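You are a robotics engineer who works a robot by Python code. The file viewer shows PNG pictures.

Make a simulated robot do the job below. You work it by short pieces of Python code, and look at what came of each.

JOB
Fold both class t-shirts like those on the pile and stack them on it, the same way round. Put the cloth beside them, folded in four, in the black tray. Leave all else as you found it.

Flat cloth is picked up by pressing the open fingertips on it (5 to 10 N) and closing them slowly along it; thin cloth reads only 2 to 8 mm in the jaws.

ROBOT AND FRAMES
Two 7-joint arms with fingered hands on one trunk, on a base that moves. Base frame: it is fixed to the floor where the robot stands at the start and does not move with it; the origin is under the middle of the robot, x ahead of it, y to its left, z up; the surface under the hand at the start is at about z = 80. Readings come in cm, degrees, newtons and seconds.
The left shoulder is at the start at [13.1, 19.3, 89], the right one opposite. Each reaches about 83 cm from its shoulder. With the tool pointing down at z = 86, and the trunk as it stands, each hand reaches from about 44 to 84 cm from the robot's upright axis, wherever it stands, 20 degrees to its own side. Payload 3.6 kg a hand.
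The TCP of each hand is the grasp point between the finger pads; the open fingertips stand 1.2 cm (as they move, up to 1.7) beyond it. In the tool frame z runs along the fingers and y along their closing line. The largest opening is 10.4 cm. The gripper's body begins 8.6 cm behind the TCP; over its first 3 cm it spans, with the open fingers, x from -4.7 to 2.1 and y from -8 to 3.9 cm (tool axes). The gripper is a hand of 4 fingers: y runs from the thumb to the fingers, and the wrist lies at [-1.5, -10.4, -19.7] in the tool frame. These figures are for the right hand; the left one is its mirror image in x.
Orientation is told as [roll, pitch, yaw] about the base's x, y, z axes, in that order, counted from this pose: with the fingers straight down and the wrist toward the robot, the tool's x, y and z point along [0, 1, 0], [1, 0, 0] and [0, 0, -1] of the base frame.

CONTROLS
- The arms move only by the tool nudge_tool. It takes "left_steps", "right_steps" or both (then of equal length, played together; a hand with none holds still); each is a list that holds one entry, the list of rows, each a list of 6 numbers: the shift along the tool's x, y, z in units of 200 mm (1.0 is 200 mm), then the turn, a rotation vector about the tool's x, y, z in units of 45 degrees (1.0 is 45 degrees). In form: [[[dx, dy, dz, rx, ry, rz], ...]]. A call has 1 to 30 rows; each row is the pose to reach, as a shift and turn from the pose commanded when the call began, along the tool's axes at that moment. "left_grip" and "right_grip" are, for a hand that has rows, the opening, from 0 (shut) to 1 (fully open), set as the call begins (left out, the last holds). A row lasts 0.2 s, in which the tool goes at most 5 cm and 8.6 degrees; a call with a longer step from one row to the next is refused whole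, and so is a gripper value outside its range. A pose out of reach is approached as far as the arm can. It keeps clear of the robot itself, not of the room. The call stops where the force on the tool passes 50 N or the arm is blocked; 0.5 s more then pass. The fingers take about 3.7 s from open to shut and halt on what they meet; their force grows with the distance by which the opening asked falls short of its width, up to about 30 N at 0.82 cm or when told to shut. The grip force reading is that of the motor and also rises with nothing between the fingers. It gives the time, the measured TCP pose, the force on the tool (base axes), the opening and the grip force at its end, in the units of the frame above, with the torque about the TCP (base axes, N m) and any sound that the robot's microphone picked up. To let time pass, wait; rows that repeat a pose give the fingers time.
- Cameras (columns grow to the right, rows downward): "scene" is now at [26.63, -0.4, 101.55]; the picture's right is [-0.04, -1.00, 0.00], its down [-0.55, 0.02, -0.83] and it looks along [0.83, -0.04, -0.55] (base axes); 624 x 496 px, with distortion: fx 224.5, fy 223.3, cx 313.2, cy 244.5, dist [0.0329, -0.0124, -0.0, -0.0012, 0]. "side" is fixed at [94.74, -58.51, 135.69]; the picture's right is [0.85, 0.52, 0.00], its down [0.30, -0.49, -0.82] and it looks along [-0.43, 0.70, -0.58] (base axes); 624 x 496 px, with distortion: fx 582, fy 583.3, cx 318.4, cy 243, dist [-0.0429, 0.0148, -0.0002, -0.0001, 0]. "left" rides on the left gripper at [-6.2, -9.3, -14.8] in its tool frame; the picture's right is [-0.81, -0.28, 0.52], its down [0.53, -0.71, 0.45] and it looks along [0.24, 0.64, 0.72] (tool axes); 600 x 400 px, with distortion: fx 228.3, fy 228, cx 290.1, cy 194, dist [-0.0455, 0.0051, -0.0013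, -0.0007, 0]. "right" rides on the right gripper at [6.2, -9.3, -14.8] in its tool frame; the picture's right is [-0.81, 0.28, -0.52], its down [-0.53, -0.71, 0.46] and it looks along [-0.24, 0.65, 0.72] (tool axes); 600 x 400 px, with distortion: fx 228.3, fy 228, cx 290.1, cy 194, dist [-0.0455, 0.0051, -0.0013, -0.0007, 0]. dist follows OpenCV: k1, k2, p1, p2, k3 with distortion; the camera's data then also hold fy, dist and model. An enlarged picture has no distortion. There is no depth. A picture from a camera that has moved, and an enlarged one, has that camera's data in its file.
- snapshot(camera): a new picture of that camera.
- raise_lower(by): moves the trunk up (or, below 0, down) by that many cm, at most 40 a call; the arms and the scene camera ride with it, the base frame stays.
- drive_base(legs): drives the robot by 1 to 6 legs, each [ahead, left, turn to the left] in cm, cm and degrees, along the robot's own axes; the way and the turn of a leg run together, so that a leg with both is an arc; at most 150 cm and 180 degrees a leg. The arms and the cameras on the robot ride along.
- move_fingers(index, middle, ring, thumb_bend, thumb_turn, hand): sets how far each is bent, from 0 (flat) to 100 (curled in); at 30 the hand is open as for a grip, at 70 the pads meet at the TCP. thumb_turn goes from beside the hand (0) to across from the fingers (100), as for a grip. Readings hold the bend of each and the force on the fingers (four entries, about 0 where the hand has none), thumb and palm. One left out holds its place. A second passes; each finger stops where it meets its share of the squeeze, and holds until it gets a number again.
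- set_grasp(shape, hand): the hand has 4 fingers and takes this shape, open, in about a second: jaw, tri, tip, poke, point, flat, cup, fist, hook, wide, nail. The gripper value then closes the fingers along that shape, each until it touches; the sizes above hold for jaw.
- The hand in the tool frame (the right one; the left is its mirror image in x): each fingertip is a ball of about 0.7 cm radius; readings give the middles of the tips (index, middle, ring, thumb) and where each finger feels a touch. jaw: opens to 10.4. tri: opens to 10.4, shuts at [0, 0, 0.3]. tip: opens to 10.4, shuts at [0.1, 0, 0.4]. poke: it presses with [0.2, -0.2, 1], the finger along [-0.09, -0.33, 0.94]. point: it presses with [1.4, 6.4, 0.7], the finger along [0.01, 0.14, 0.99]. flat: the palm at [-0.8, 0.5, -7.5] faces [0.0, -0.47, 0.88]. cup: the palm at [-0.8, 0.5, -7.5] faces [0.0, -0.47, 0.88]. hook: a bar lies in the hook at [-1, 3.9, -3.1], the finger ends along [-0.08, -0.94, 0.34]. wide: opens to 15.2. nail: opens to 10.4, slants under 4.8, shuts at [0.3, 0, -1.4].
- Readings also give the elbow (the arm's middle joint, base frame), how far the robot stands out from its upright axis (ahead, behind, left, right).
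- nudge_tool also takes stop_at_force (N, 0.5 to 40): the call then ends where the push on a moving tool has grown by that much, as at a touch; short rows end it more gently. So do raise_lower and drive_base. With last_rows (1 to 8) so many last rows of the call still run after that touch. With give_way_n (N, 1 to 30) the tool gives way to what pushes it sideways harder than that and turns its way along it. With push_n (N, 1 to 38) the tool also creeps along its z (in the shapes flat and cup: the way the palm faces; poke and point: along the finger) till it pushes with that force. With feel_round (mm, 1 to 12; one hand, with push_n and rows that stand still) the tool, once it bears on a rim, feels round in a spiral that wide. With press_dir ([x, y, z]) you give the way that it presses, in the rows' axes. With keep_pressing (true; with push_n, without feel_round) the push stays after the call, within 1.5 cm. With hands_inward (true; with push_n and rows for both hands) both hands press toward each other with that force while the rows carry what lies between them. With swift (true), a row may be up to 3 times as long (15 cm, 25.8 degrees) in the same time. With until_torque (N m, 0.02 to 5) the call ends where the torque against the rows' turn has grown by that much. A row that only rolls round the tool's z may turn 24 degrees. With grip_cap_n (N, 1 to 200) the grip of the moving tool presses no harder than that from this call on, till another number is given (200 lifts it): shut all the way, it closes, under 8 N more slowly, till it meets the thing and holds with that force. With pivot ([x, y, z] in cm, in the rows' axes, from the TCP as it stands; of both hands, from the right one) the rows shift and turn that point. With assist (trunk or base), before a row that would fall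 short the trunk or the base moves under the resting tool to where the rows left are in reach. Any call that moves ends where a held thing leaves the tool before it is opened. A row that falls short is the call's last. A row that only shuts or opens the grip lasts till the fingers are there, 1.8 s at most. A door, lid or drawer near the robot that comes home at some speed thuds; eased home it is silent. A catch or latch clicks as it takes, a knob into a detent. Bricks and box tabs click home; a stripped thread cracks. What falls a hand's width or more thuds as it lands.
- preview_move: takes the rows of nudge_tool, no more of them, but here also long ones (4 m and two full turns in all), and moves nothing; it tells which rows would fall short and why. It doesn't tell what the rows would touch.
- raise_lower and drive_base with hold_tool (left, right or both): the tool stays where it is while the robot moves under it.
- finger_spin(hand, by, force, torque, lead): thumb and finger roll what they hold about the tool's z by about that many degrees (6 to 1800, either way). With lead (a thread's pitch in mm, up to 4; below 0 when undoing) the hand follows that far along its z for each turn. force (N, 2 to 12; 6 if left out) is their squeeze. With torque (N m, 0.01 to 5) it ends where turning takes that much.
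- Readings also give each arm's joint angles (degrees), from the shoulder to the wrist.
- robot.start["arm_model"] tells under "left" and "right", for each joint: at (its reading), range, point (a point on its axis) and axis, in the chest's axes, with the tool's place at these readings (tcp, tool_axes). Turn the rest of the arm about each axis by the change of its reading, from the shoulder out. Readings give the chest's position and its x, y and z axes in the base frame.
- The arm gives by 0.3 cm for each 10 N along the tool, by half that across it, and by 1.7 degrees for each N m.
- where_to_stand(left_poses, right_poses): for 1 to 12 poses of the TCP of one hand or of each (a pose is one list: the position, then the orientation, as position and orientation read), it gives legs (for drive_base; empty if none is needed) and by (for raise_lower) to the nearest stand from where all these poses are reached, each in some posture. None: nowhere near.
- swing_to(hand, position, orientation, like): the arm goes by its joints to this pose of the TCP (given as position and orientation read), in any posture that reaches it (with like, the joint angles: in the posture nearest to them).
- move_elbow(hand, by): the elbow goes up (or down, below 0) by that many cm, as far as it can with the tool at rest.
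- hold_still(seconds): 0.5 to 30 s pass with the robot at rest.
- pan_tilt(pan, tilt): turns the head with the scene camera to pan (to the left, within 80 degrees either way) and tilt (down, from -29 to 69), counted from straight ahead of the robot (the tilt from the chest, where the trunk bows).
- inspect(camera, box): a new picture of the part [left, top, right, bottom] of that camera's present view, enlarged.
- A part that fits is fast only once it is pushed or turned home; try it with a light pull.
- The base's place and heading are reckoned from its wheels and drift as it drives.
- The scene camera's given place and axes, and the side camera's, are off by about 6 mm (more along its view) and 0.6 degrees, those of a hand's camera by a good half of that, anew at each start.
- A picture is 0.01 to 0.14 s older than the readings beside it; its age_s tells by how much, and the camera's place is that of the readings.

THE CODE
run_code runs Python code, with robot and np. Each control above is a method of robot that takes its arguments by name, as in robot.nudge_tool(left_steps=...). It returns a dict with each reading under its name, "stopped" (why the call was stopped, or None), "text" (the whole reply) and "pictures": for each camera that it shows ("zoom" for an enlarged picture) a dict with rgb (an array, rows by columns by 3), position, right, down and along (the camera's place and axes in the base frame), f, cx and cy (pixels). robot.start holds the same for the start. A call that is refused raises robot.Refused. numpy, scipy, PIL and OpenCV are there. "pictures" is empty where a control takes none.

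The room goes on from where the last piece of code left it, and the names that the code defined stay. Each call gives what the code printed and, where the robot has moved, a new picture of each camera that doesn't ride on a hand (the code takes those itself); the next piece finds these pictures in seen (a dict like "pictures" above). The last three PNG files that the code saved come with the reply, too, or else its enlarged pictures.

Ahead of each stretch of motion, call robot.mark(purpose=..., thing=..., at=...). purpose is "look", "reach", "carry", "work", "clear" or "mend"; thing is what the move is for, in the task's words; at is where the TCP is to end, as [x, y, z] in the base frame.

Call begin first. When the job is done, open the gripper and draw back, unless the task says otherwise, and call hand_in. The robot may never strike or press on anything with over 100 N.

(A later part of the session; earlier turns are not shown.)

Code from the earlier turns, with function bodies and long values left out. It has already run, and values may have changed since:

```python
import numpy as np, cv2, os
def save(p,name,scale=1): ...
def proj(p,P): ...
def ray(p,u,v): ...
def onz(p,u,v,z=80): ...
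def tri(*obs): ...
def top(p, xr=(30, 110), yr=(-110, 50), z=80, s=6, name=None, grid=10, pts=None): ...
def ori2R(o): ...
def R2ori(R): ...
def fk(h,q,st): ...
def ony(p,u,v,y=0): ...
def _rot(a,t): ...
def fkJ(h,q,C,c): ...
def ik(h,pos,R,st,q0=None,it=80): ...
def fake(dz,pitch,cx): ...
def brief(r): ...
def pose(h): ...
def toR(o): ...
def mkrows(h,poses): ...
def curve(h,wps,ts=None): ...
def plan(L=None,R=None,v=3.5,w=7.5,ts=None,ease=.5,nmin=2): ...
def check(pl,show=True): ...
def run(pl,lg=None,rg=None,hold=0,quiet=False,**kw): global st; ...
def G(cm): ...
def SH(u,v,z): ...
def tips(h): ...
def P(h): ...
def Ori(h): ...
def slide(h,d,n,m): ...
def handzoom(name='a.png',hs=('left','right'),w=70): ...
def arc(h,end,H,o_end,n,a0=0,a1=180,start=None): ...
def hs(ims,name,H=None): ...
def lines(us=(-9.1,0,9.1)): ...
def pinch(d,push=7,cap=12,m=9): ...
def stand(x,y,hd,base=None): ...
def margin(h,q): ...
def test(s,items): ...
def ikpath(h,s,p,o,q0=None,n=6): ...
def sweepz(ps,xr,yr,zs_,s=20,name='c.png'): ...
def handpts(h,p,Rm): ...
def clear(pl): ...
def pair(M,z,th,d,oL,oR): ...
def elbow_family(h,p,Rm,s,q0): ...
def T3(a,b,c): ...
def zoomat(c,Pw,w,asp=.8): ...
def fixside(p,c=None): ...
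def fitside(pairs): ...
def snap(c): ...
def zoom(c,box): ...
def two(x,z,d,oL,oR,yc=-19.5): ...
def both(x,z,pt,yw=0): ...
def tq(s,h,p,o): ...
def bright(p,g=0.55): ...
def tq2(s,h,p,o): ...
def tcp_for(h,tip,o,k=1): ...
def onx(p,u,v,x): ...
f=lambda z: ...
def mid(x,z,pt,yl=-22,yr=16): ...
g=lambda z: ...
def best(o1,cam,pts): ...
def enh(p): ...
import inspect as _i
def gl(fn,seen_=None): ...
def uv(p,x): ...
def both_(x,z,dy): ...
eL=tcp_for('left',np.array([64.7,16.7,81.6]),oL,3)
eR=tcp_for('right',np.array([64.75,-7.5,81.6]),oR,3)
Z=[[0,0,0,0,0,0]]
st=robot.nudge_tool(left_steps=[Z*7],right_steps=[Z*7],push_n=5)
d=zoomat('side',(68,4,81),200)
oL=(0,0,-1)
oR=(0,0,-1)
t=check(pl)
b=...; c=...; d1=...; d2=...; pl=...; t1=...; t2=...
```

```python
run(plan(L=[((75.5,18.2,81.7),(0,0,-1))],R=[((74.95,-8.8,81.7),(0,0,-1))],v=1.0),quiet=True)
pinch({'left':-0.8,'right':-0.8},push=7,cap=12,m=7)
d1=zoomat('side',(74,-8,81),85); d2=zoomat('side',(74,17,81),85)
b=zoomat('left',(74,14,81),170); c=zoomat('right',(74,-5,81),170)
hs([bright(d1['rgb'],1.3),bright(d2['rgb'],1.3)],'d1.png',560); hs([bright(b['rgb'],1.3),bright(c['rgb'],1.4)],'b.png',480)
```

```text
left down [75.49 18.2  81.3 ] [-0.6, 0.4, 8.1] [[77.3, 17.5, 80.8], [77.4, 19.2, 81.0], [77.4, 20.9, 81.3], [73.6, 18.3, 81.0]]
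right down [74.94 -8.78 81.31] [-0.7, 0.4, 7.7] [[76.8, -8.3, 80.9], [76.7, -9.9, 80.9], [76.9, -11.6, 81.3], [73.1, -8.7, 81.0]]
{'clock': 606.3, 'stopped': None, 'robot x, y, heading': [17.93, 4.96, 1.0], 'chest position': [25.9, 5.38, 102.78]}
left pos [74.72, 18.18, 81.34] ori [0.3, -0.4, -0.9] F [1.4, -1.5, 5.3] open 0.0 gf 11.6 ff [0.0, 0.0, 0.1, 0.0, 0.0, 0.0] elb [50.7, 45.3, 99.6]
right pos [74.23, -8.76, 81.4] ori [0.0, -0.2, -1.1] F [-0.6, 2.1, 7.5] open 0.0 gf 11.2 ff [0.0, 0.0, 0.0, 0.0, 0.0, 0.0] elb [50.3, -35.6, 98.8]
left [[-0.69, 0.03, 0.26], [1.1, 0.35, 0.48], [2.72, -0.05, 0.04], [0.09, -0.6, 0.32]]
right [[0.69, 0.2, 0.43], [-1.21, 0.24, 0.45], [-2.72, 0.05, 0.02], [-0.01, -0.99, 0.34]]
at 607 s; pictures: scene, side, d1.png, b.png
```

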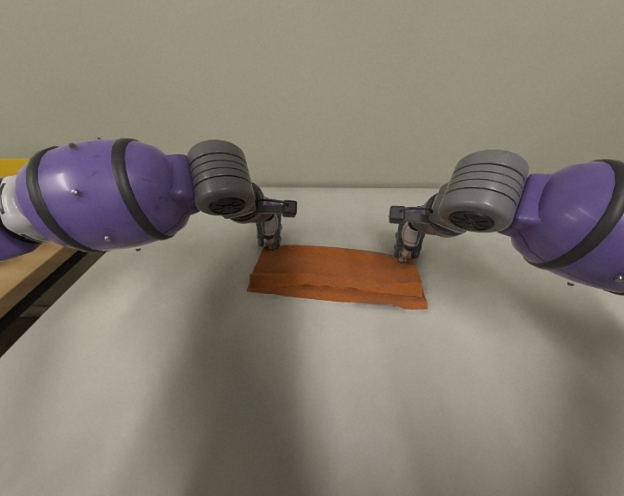

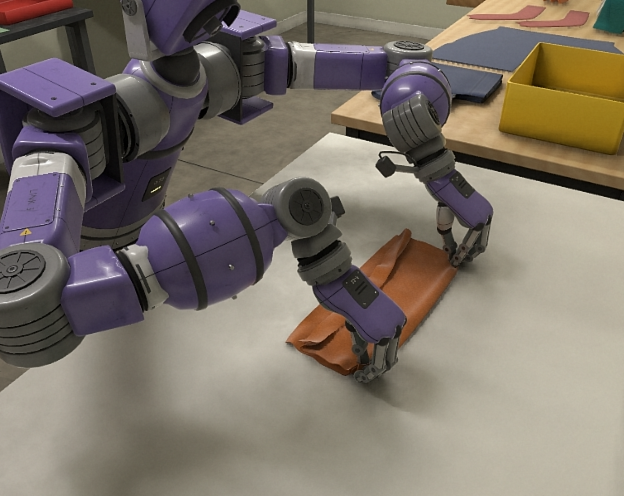

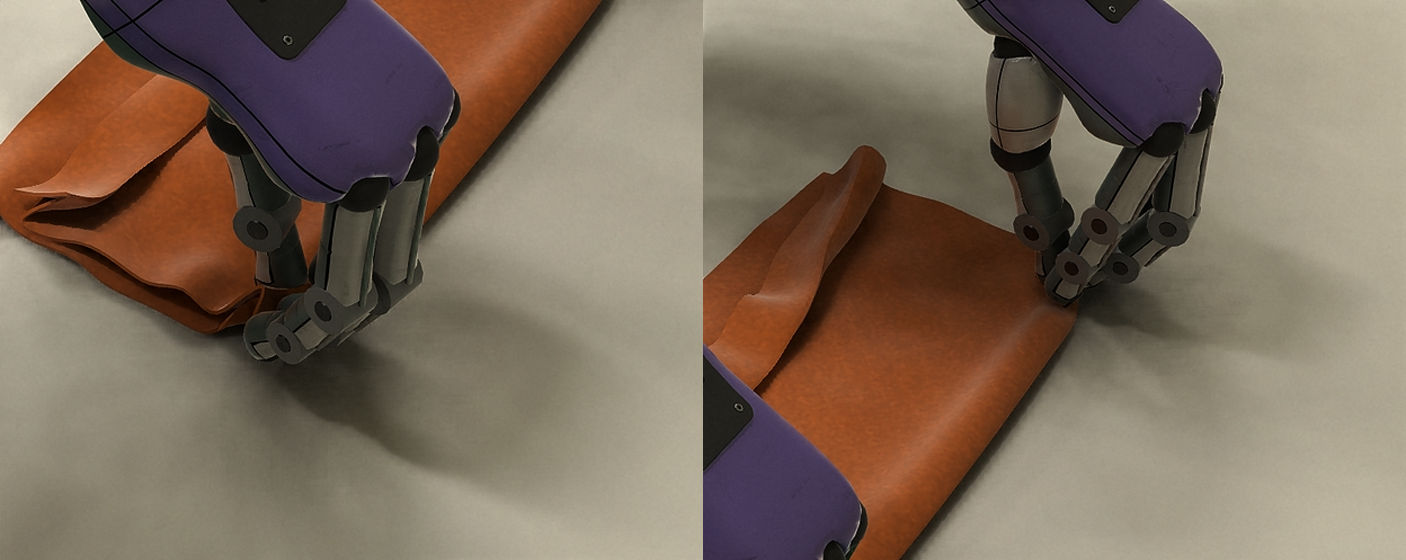

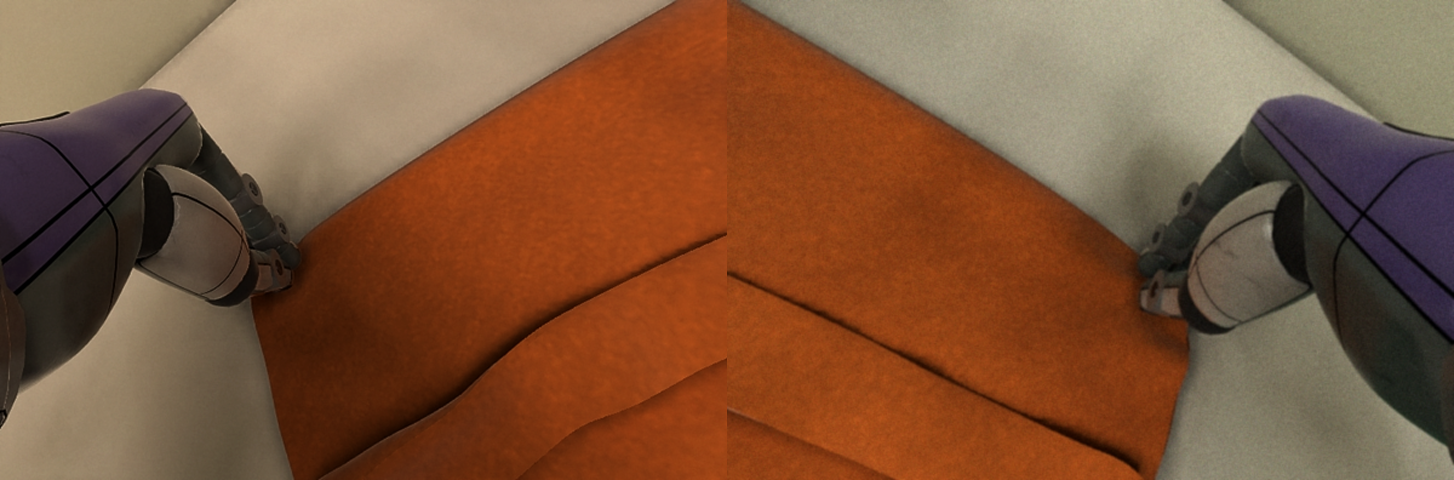

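```python
robot.mark(purpose="mend",thing="the cloth: hang it from its fold",at=[70,18.2,100])
run(plan(L=[((74.0,18.2,85.5),(0,0,-1))],R=[((73.7,-8.8,85.5),(0,0,-1))],v=1.6))
d1=zoomat('side',(73,-8,83),100); d2=zoomat('side',(73,17,83),100)
b=zoomat('left',(74,14,83),170); c=zoomat('right',(74,-5,83),170)
hs([bright(d1['rgb'],1.3),bright(d2['rgb'],1.3)],'d1.png',560); hs([bright(b['rgb'],1.3),bright(c['rgb'],1.4)],'b.png',480)
```

```text
{'clock': 607.9, 'stopped': None, 'robot x, y, heading': [17.93, 4.96, 1.0], 'chest position': [25.98, 5.37, 102.77]}
left pos [74.01, 18.25, 85.21] ori [0.0, 0.5, -1.4] F [0.3, 0.3, -0.2] open 0.0 gf 12.2 ff [0.0, 0.0, 0.0, 0.0, 0.0, 0.1] elb [50.6, 45.5, 101.2]
right pos [73.64, -8.88, 85.14] ori [-0.1, -0.1, -1.1] F [0.0, 0.5, 0.0] open 0.0 gf 11.9 ff [0.0, 0.0, 0.0, 0.1, 0.0, 0.0] elb [50.4, -35.7, 100.4]
at 608 s; pictures: scene, side, d1.png, b.png
```

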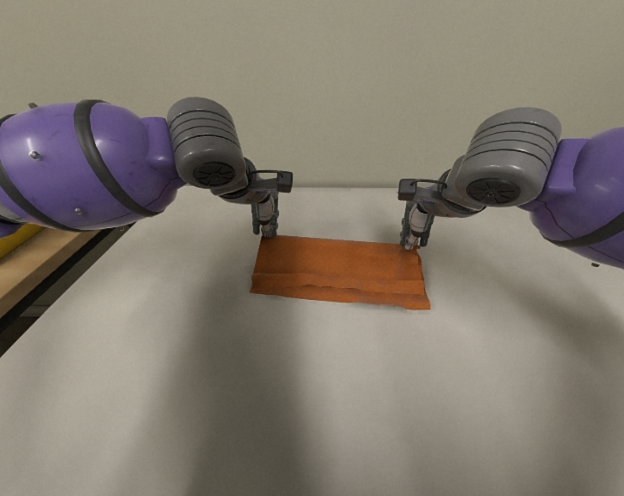

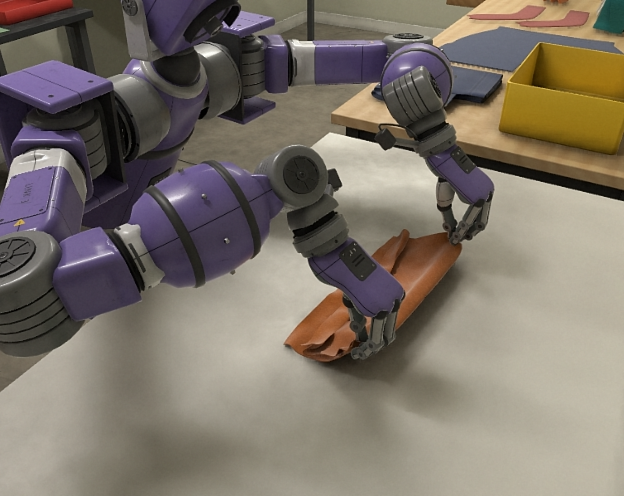

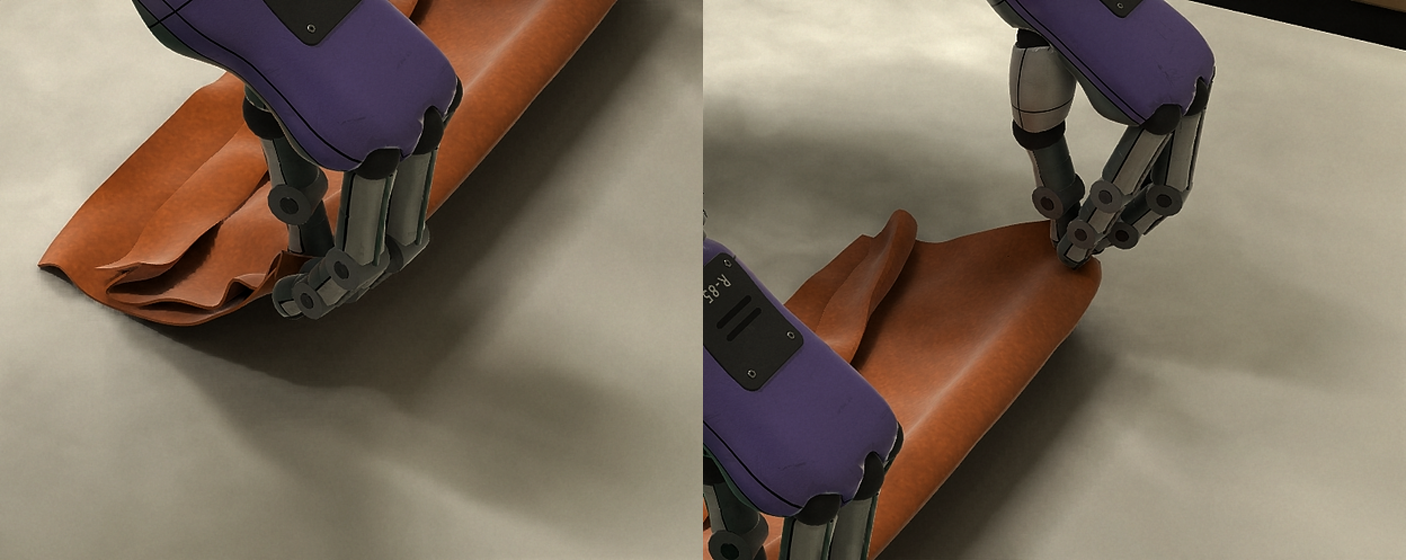

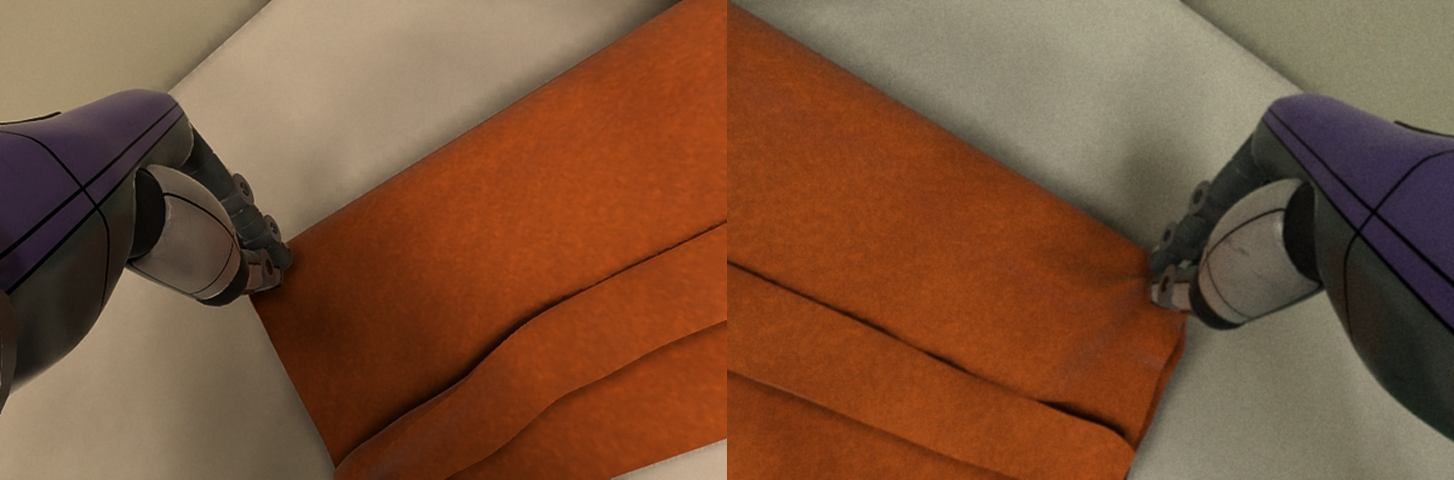

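```python
pl=plan(L=[((71.5,18.3,92),(0,0,-1)),((68.5,18.4,99.5),(0,0,0))],R=[((71.3,-8.9,92),(0,0,-1)),((68.5,-9.0,99.5),(0,0,0))],v=3.0)
t=check(pl)
if t.startswith('every'):
    run(pl,hold=3)
    a=zoomat('scene',(68,5,90),260); d=zoomat('side',(68,0,91),260); b=snap('left'); c=snap('right')
    save(bright(a['rgb'],1.4),'a.png',1.5); save(bright(d['rgb'],1.25),'d.png',1.5); hs([bright(b['rgb'],1.2),bright(c['rgb'],1.3)],'b.png',480)
```

```text
left 7 rows; ik err 0.04 elbow min z 101.9 q [141.  45. -71. 118.  77. -99.  68.]
right 7 rows; ik err 0.04 elbow min z 101.0 q [ 139.   50.  -67.  120. -103.  101. -113.]
every row is in reach
left fingertips at the last pose, as now bent (base frame): [[68.6, 17.8, 99.0], [68.8, 19.6, 98.9], [68.5, 21.2, 99.4], [68.1, 18.6, 99.2]]
right fingertips at the last pose, as now bent (base frame): [[68.9, -8.3, 99.1], [68.7, -10.1, 99.0], [68.6, -11.8, 99.5], [67.7, -8.9, 99.1]]
{'clock': 613.1, 'stopped': None, 'robot x, y, heading': [17.93, 4.96, 1.0], 'chest position': [26.01, 5.38, 102.64]}
left pos [68.48, 18.47, 99.47] ori [-0.2, 0.1, 0.1] F [0.2, -0.4, -0.2] open 0.0 gf 12.0 ff [0.0, 0.1, 0.1, 0.0, 0.0, 0.0] elb [49.7, 45.4, 108.2]
right pos [68.58, -8.93, 99.57] ori [0.0, 0.1, -0.1] F [0.0, 1.2, 0.1] open 0.0 gf 12.1 ff [0.1, 0.0, 0.0, 0.1, 0.0, 0.0] elb [50.2, -35.3, 106.9]
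at 613 s; pictures: scene, side, a.png, d.png, b.png
```

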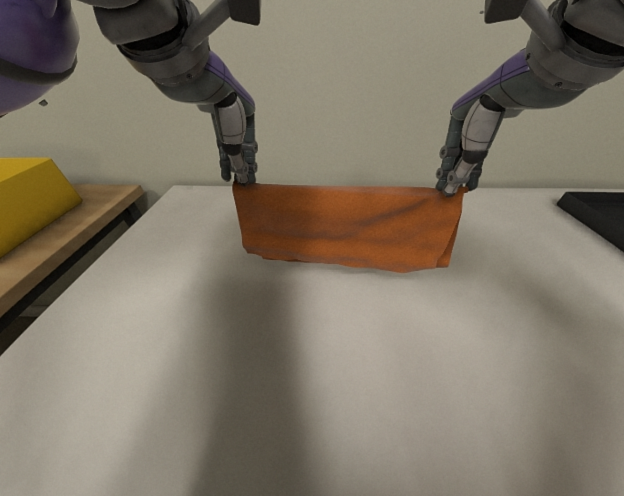

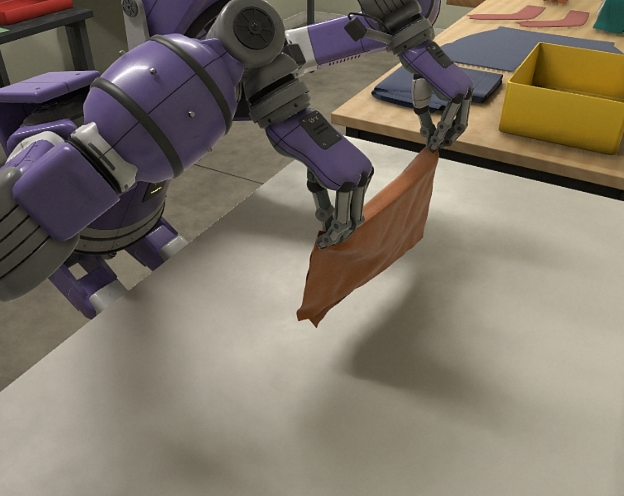

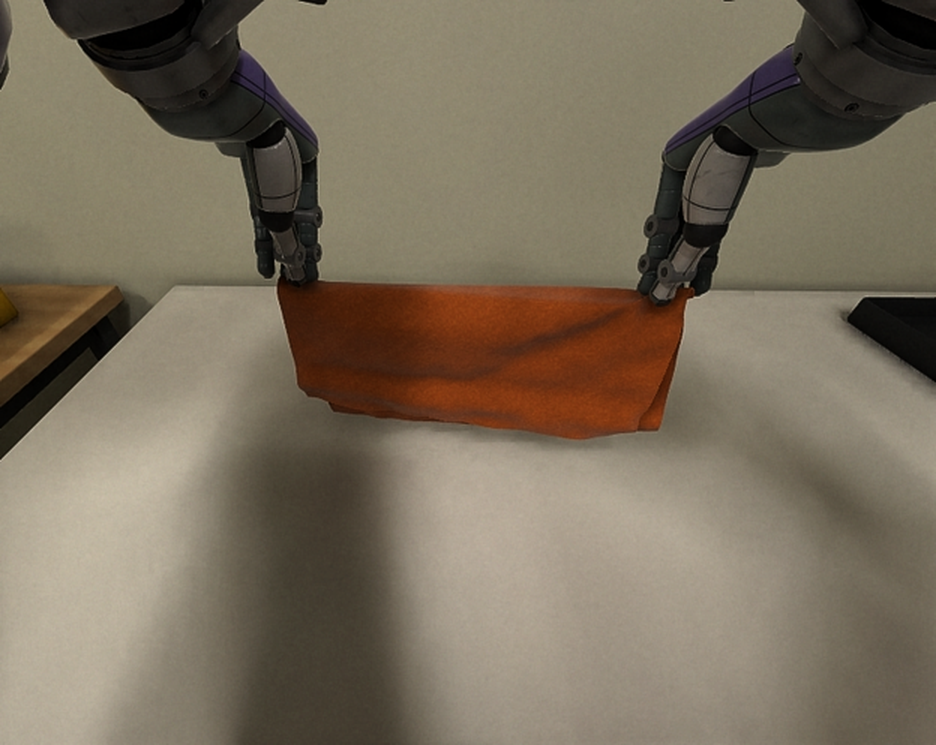

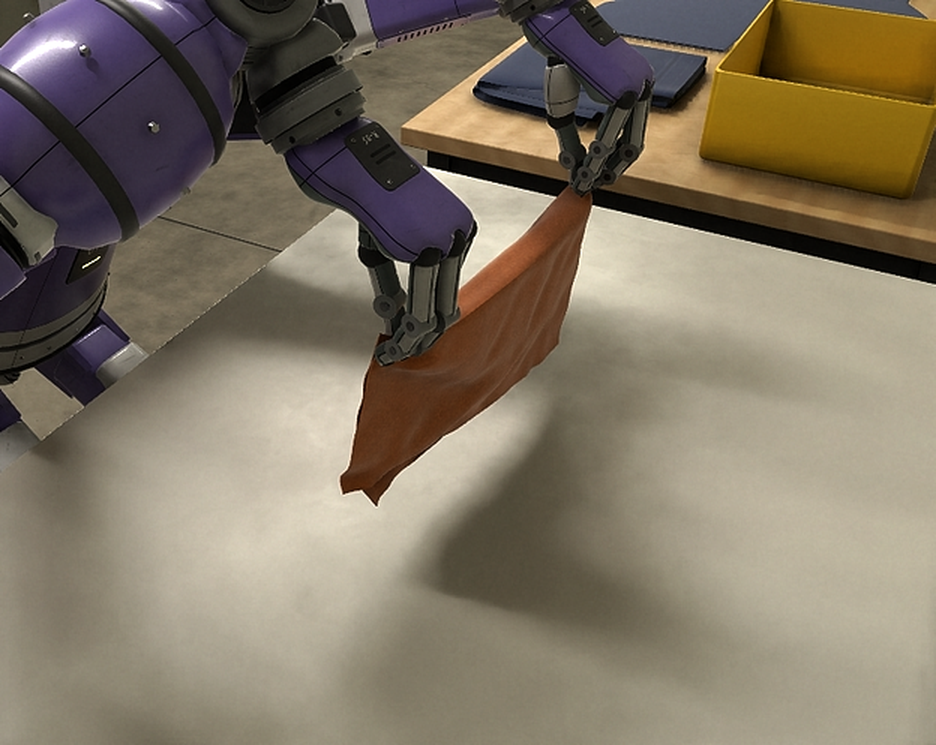

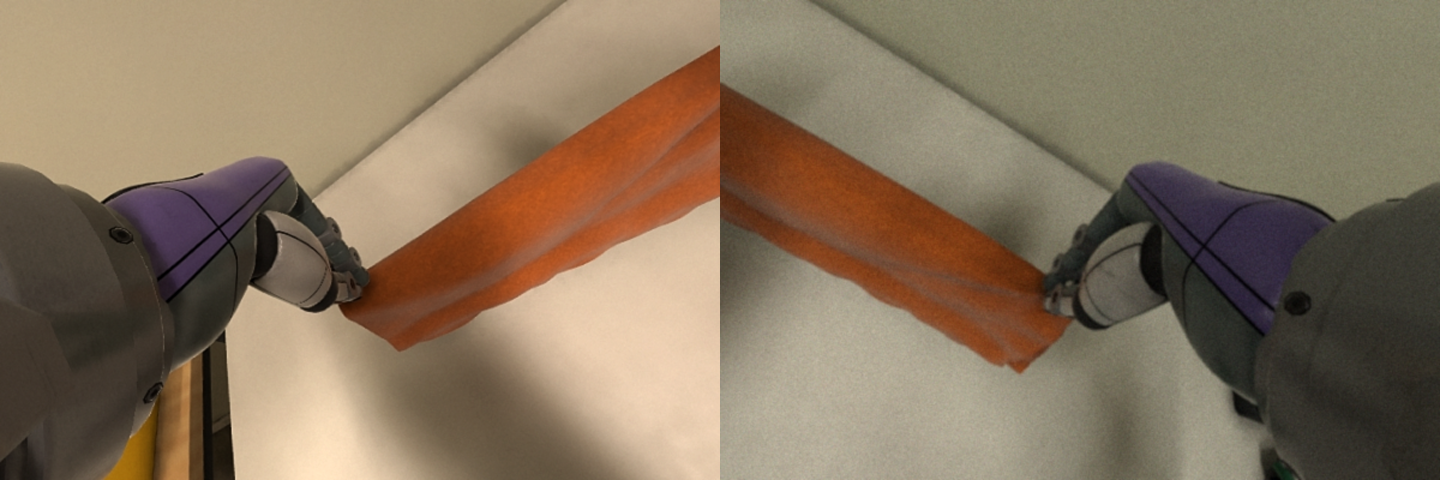

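```python
a1=zoomat('scene',(68,16,87),90); a2=zoomat('scene',(68,-6,87),90); d1=zoomat('side',(68,17,87),90); d2=zoomat('side',(68,-9,87),90)
hs([bright(a1['rgb'],1.7),bright(a2['rgb'],1.5)],'a.png',560); hs([bright(d1['rgb'],1.4),bright(d2['rgb'],1.4)],'d.png',560)
b1=zoomat('left',(68,17,86),100); c1=zoomat('right',(68,-8,86),100); hs([bright(b1['rgb'],1.3),bright(c1['rgb'],1.4)],'b.png',460)
```

```text
at 617 s; pictures: a.png, d.png, b.png
```

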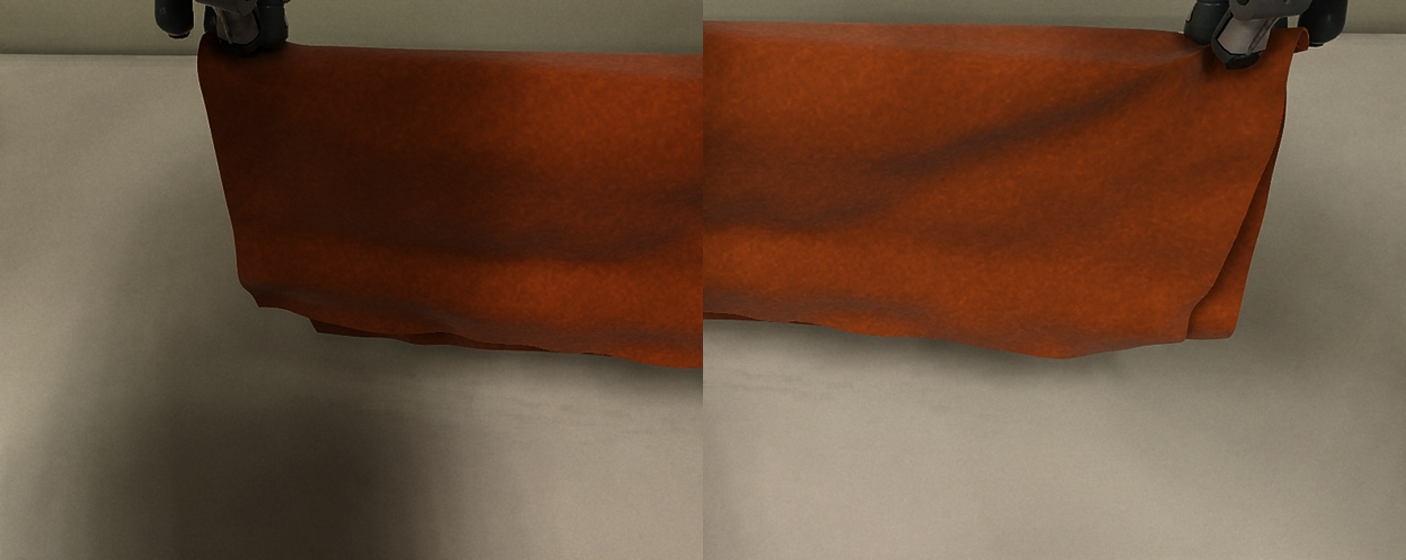

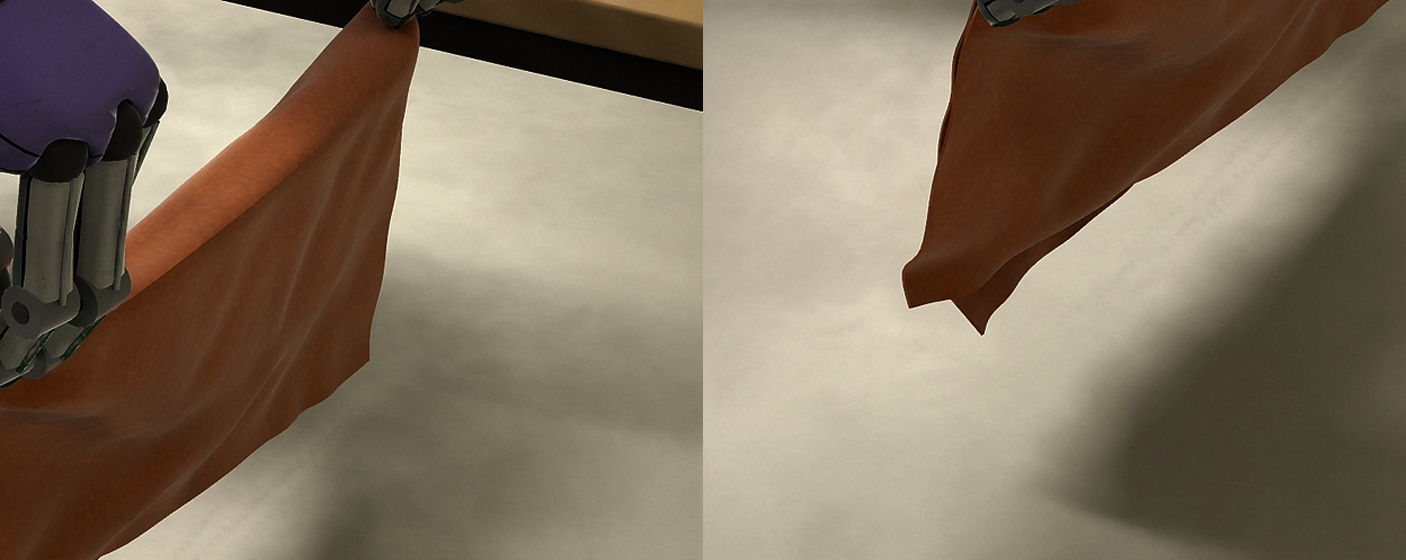

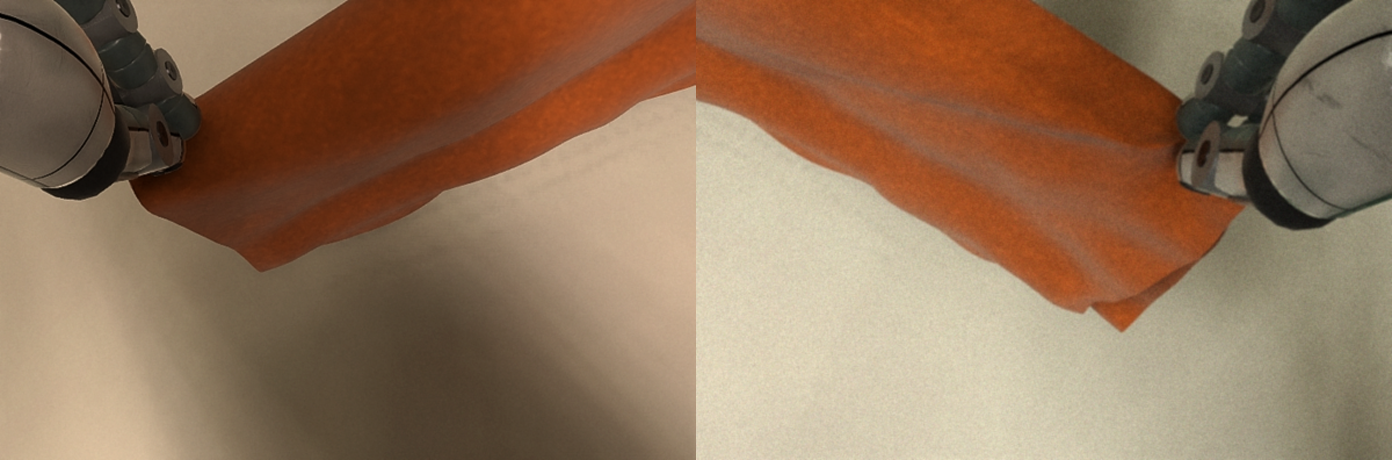

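```python
robot.mark(purpose="work",thing="the cloth: lay it down halved",at=[85,18.4,82])
W=[(68.8,96.3),(72.8,93.3),(78.5,88.2),(83.2,83.6),(85.2,82.1)]
pl=plan(L=[((x,18.4,z),(0,0,0)) for x,z in W],R=[((x,-8.9,z),(0,0,0)) for x,z in W],v=2.2)
t=check(pl); clear(pl)
if t.startswith('every'):
    run(pl,hold=1)
    a=zoomat('scene',(78,5,82),190); d=zoomat('side',(78,3,82),230)
    save(bright(a['rgb'],1.4),'a.png',1.4); save(bright(d['rgb'],1.25),'d.png',1.5)
    top(a,(64,92),(-15,25),80.5,20,'t.png',grid=5)
```

```text
left 15 rows; ik err 0.04 elbow min z 99.7 q [123.  34. -83.  86.  57. -72.  54.]
right 15 rows; ik err 0.04 elbow min z 98.7 q [ 120.   39.  -79.   89. -125.   73. -127.]
every row is in reach
left fingertips at the last pose, as now bent (base frame): [[85.3, 17.8, 81.7], [85.5, 19.6, 81.6], [85.2, 21.2, 82.1], [84.8, 18.6, 81.9]]
right fingertips at the last pose, as now bent (base frame): [[85.5, -8.2, 81.6], [85.3, -10.0, 81.5], [85.2, -11.7, 82.0], [84.4, -8.8, 81.6]]
arm-arm clearance 10.1 (14, 6, 6)
{'clock': 620.7, 'stopped': None, 'robot x, y, heading': [17.93, 4.96, 1.0], 'chest position': [25.99, 5.38, 102.7]}
left pos [85.21, 18.43, 82.13] ori [0.0, -0.1, 0.1] F [0.3, -0.2, 0.4] open 0.0 gf 12.0 ff [0.0, 0.0, 0.1, 0.0, 0.1, 0.1] elb [54.3, 40.3, 99.7]
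right pos [85.11, -8.93, 82.0] ori [0.0, 0.1, -0.1] F [-0.2, 1.2, 0.7] open 0.0 gf 11.7 ff [0.0, 0.1, 0.0, 0.0, 0.1, 0.0] elb [54.3, -30.7, 98.8]
at 621 s; pictures: scene, side, a.png, d.png, t.png
```

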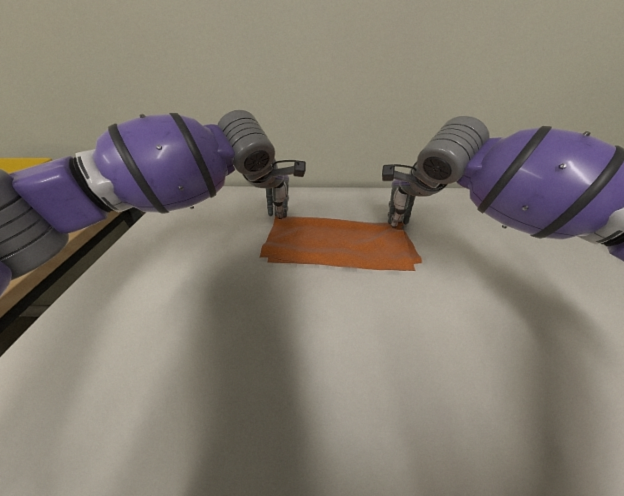

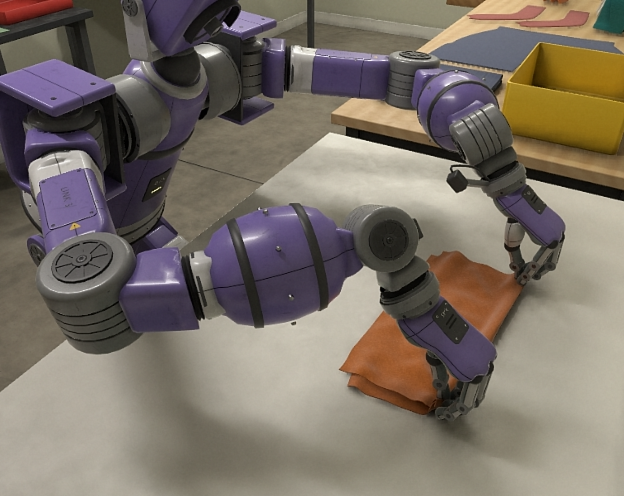

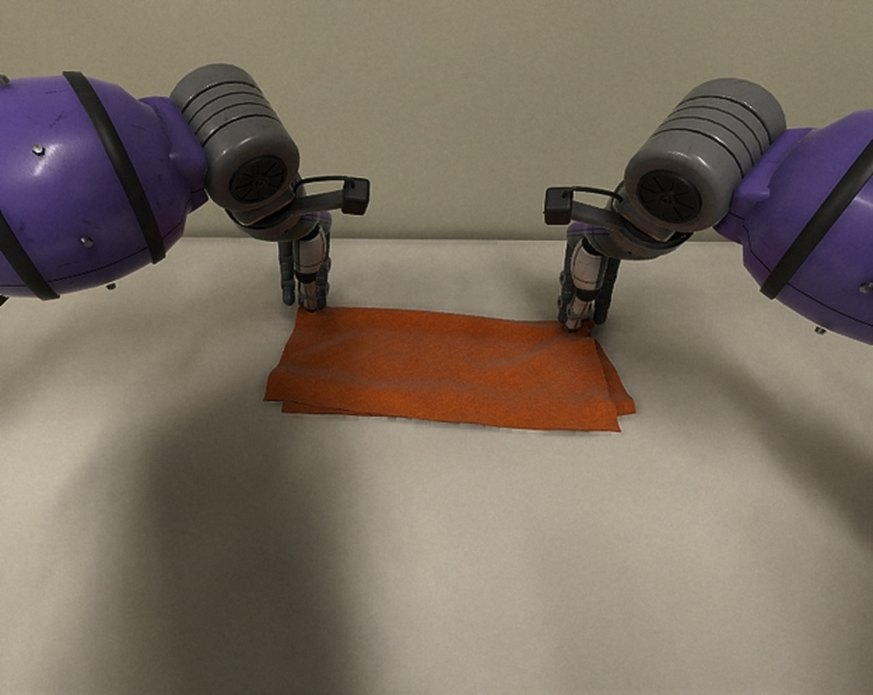

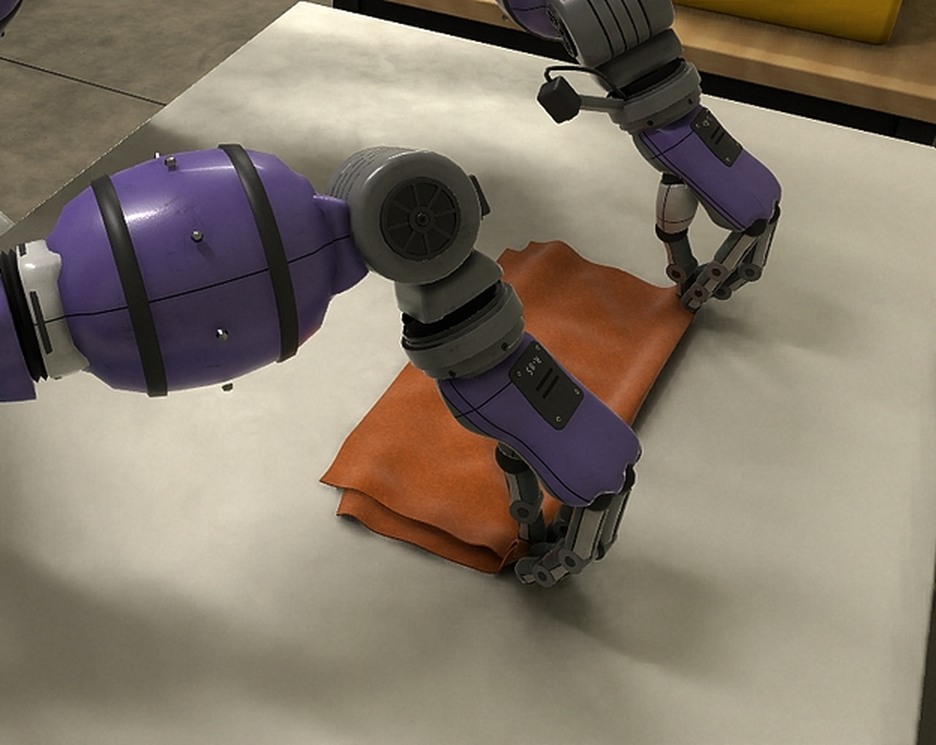

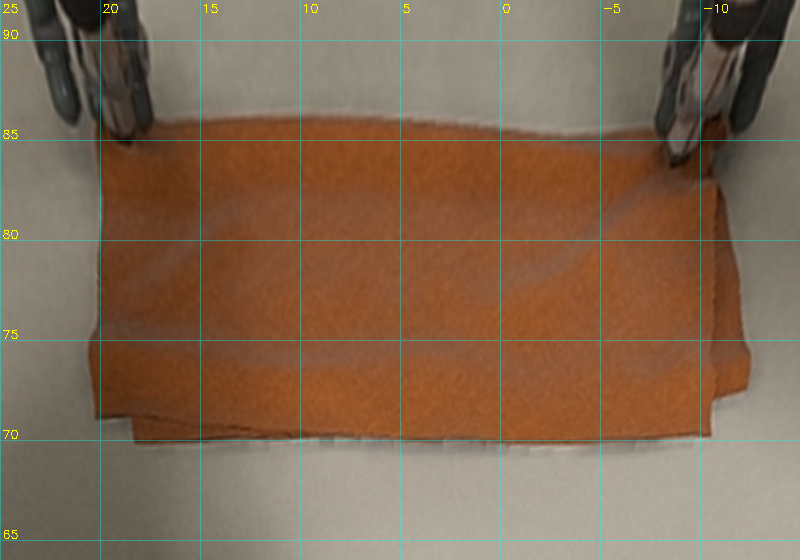

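```python
robot.mark(purpose="clear",thing="the cloth",at=[90,19,88])
pl=plan(L=[((86.3,18.4,82.2),(0,0,0))],R=[((86.3,-8.9,82.1),(0,0,0))],v=0.3)
run(pl,lg=G(2.8),rg=G(2.8),quiet=True)
pl=plan(L=[((88.6,18.5,82.6),(0,-2,0)),((90,19.5,87),(0,-5,-6))],R=[((88.9,-9,82.3),(0,-2,0)),((90,-10,87),(0,-5,0))],v=1.6)
t=check(pl)
if t.startswith('every'):
    run(pl)
    a=zoomat('scene',(78,5,82),190); d=zoomat('side',(78,3,82),230)
    save(bright(d['rgb'],1.25),'d.png',1.5)
    top(a,(64,92),(-15,25),80.5,20,'t.png',grid=5)
```

```text
left 7 rows; ik err 0.02 elbow min z 99.7 q [126.  32. -80.  75.  61. -65.  40.]
right 7 rows; ik err 0.02 elbow min z 98.8 q [ 124.   35.  -77.   79. -124.   70. -134.]
every row is in reach
left fingertips at the last pose, as now bent (base frame): [[92.0, 18.6, 86.8], [92.2, 20.3, 86.8], [92.5, 21.9, 87.2], [87.8, 19.6, 86.5]]
right fingertips at the last pose, as now bent (base frame): [[92.2, -9.4, 86.7], [92.2, -11.1, 86.8], [92.2, -12.8, 87.2], [87.9, -10.0, 86.5]]
{'clock': 623.8, 'stopped': None, 'robot x, y, heading': [17.93, 4.96, 1.0], 'chest position': [26.0, 5.38, 102.67]}
left pos [90.04, 19.46, 87.04] ori [0.3, -4.8, -6.1] F [0.0, 0.6, -0.2] open 2.75 gf 0.2 ff [0.1, 0.0, 0.0, 0.0, 0.0, 0.0] elb [55.1, 39.0, 101.5]
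right pos [89.99, -10.02, 87.04] ori [0.2, -5.1, 0.3] F [-0.3, 0.3, 0.4] open 2.66 gf 0.0 ff [0.0, 0.1, 0.0, 0.0, 0.0, 0.0] elb [55.3, -29.1, 100.7]
at 624 s; pictures: scene, side, d.png, t.png
```

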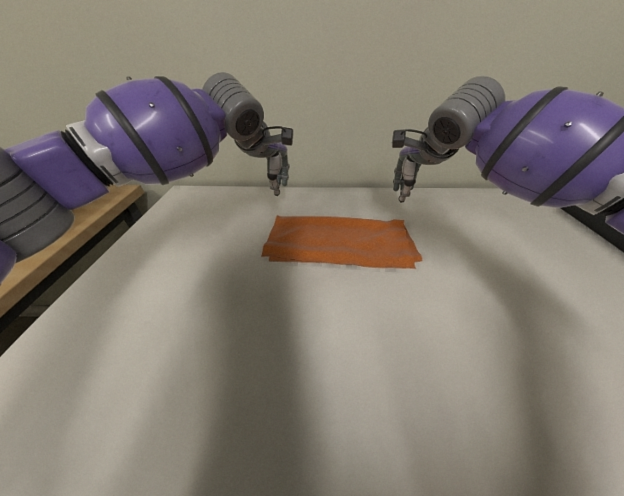

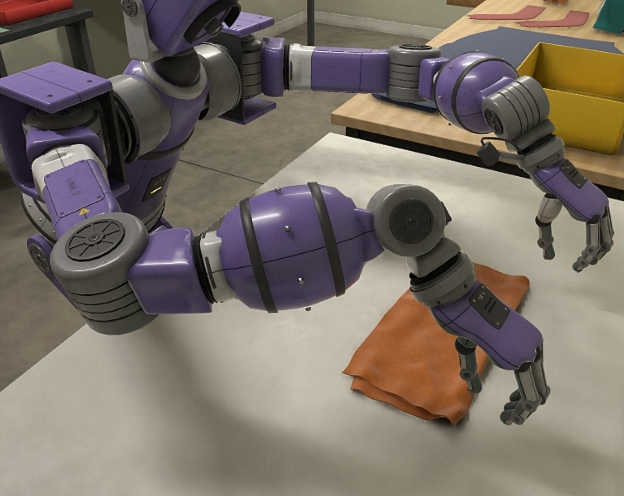

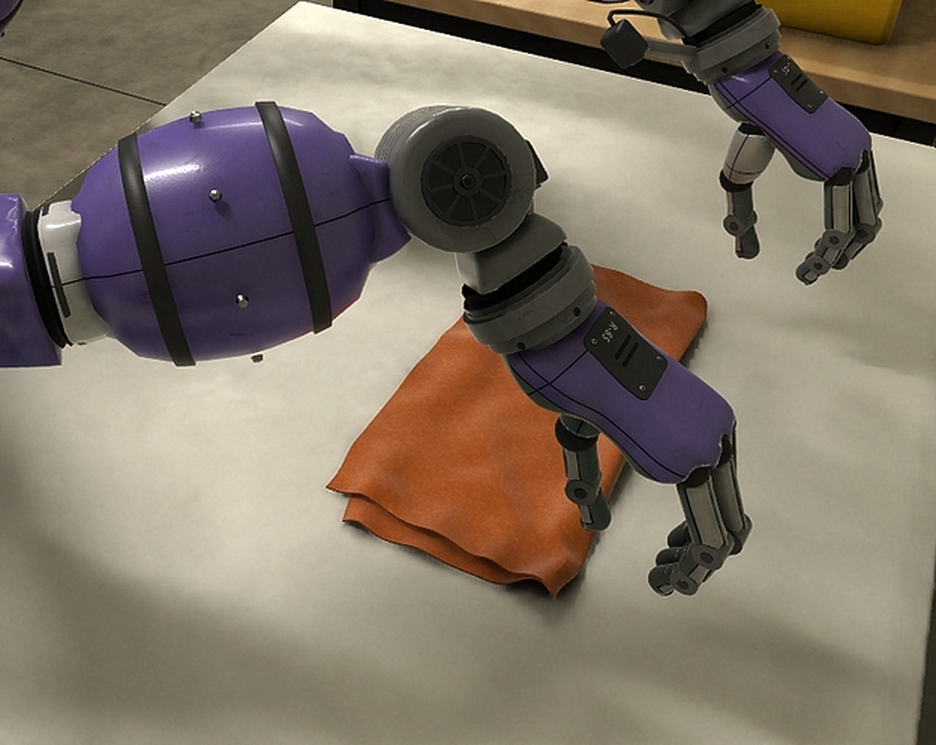

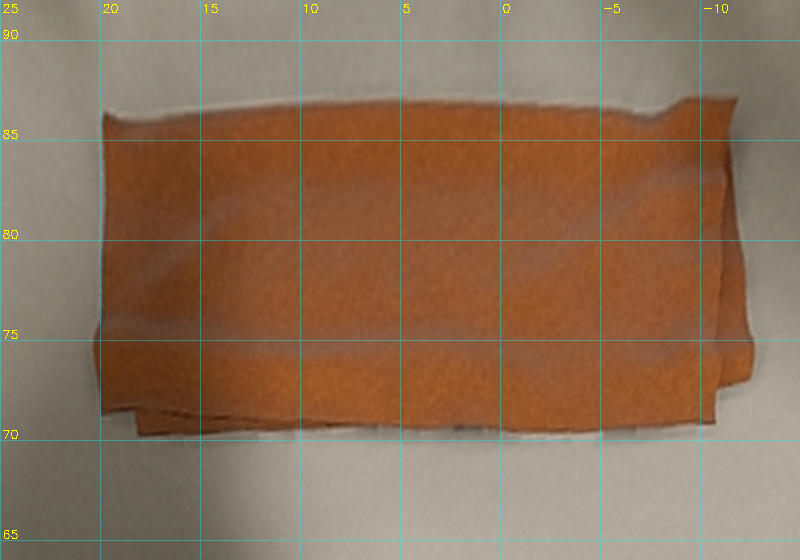

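```python
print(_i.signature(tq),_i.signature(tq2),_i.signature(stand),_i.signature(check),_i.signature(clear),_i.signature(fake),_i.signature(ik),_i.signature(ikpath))
print(st['stands out'],st["left joints allow a turn about the tool's z of"],st["right joints allow a turn about the tool's z of"],st['trunk travel left (down, up)'])
for yl,yr in [(-90,-60),(-100,-60),(-90,-45),(-80,-40),(-105,-70)]:
    pl=plan(L=[((87,13,88),(0,0,yl/2)),((83.5,4.2,85),(0,0,yl)),((83.5,4.2,81.5),(0,0,yl))],R=[((79,-5,89),(0,0,yr/2)),((73,4.2,85),(0,0,yr)),((73,4.2,81.5),(0,0,yr))],v=4.5,w=8)
    print('---',yl,yr); t=check(pl,show=False); print(t[:300]); clear(pl)
```

```text
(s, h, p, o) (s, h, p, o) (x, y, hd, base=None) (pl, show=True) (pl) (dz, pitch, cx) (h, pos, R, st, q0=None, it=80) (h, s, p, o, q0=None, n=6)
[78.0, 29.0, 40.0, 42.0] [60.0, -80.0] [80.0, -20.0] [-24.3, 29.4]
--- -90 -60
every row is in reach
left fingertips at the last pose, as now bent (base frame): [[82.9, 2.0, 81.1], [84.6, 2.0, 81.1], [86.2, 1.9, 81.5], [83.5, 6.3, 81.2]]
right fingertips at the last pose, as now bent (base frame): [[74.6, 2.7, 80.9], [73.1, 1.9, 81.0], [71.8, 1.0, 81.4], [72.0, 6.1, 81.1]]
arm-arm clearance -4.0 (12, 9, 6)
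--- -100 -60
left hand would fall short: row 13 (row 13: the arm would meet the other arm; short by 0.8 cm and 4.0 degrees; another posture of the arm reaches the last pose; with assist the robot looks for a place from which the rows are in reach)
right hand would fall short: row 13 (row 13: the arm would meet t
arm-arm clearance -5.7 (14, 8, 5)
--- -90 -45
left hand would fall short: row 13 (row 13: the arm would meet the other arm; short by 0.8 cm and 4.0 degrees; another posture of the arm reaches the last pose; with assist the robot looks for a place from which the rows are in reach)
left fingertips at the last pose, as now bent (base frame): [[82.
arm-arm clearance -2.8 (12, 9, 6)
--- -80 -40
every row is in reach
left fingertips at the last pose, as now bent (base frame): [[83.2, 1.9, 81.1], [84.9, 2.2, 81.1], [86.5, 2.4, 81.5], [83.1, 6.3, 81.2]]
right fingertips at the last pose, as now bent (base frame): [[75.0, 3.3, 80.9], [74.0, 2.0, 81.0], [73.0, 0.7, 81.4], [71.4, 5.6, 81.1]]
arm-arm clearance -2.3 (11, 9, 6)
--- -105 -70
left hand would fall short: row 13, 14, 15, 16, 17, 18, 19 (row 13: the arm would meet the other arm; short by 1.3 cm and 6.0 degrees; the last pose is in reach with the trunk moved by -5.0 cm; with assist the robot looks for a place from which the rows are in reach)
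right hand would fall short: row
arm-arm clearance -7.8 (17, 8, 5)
at 624 s; pictures: scene, side
```

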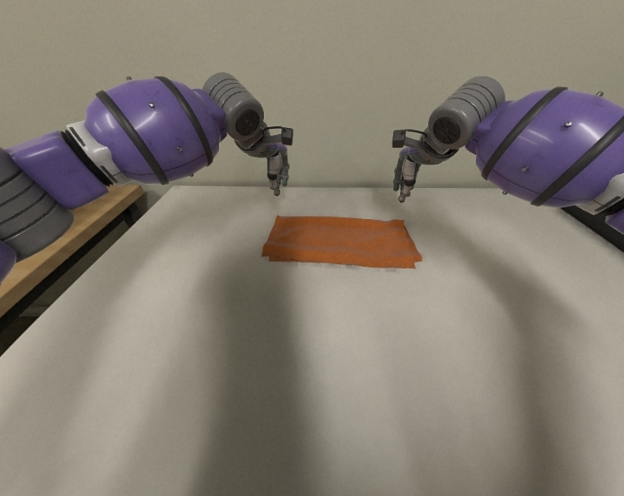

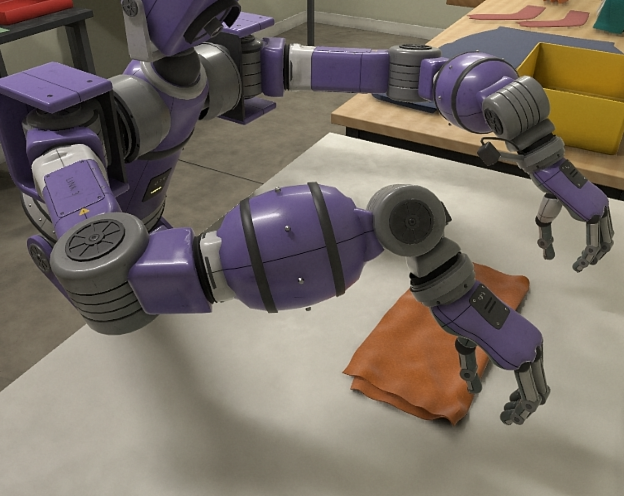

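```python
robot.mark(purpose="reach",thing="the cloth: its middle, to turn it",at=[78,4.3,81.3])
oL=(0,-1.5,-90)
print(np.round(ori2R(oL),3))
pl=plan(L=[((86,14,89),(0,-3,-40)),((79.5,5.8,86),(0,-1.5,-83)),((78,4.3,82.6),oL)],R=[((85,-16,90.5),(0,-3,4)),((77,-21,92),(0,0,10)),((73,-20,91),(0,0,14))],v=3.5,w=8)
t=check(pl); clear(pl)
if t.startswith('every'):
    run(pl,lg=1.0,rg=G(3.4))
    print(np.round(tips('left'),2))
    b=snap('left'); d=zoomat('side',(78,3,82),230); save(bright(d['rgb'],1.25),'d.png',1.4)
    top(b,(66,92),(-15,24),80.5,20,'t.png',grid=2,pts=list(tips('left')))
```

```text
[[ 1.     0.     0.   ]
 [ 0.    -1.    -0.026]
 [ 0.     0.026 -1.   ]]
left 14 rows; ik err 0.04 elbow min z 97.3 q [117.  19. -71.  68. 103. -74. -47.]
right 14 rows; ik err 0.04 elbow min z 100.9 q [ 125.   69.  -70.  114. -103.   75. -148.]
every row is in reach
left fingertips at the last pose, as now bent (base frame): [[77.3, 2.1, 82.3], [79.0, 2.1, 82.3], [80.6, 2.0, 82.7], [78.0, 6.4, 82.2]]
right fingertips at the last pose, as now bent (base frame): [[74.9, -18.9, 90.5], [75.3, -20.5, 90.6], [75.8, -22.0, 91.0], [70.9, -20.5, 90.7]]
arm-arm clearance 14.5 (0, 6, 6)
{'clock': 627.1, 'stopped': None, 'robot x, y, heading': [17.93, 4.96, 1.0], 'chest position': [25.99, 5.38, 102.7]}
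left pos [77.92, 4.23, 82.63] ori [0.3, -1.7, -90.0] F [0.2, 0.9, -0.2] open 9.68 gf 0.0 ff [0.0, 0.0, 0.0, 0.1, 0.0, 0.0] elb [57.1, 33.1, 97.0]
right pos [72.97, -19.96, 90.98] ori [0.0, 0.2, 13.9] F [-0.1, 0.1, 0.3] open 3.17 gf 0.0 ff [0.1, 0.0, 0.0, 0.0, 0.0, 0.0] elb [42.1, -41.8, 102.3]
[[77.31 -1.4  82.45]
 [79.04 -1.73 82.35]
 [80.65 -1.8  82.87]
 [77.9  10.12 82.34]]
at 627 s; pictures: scene, side, d.png, t.png
```

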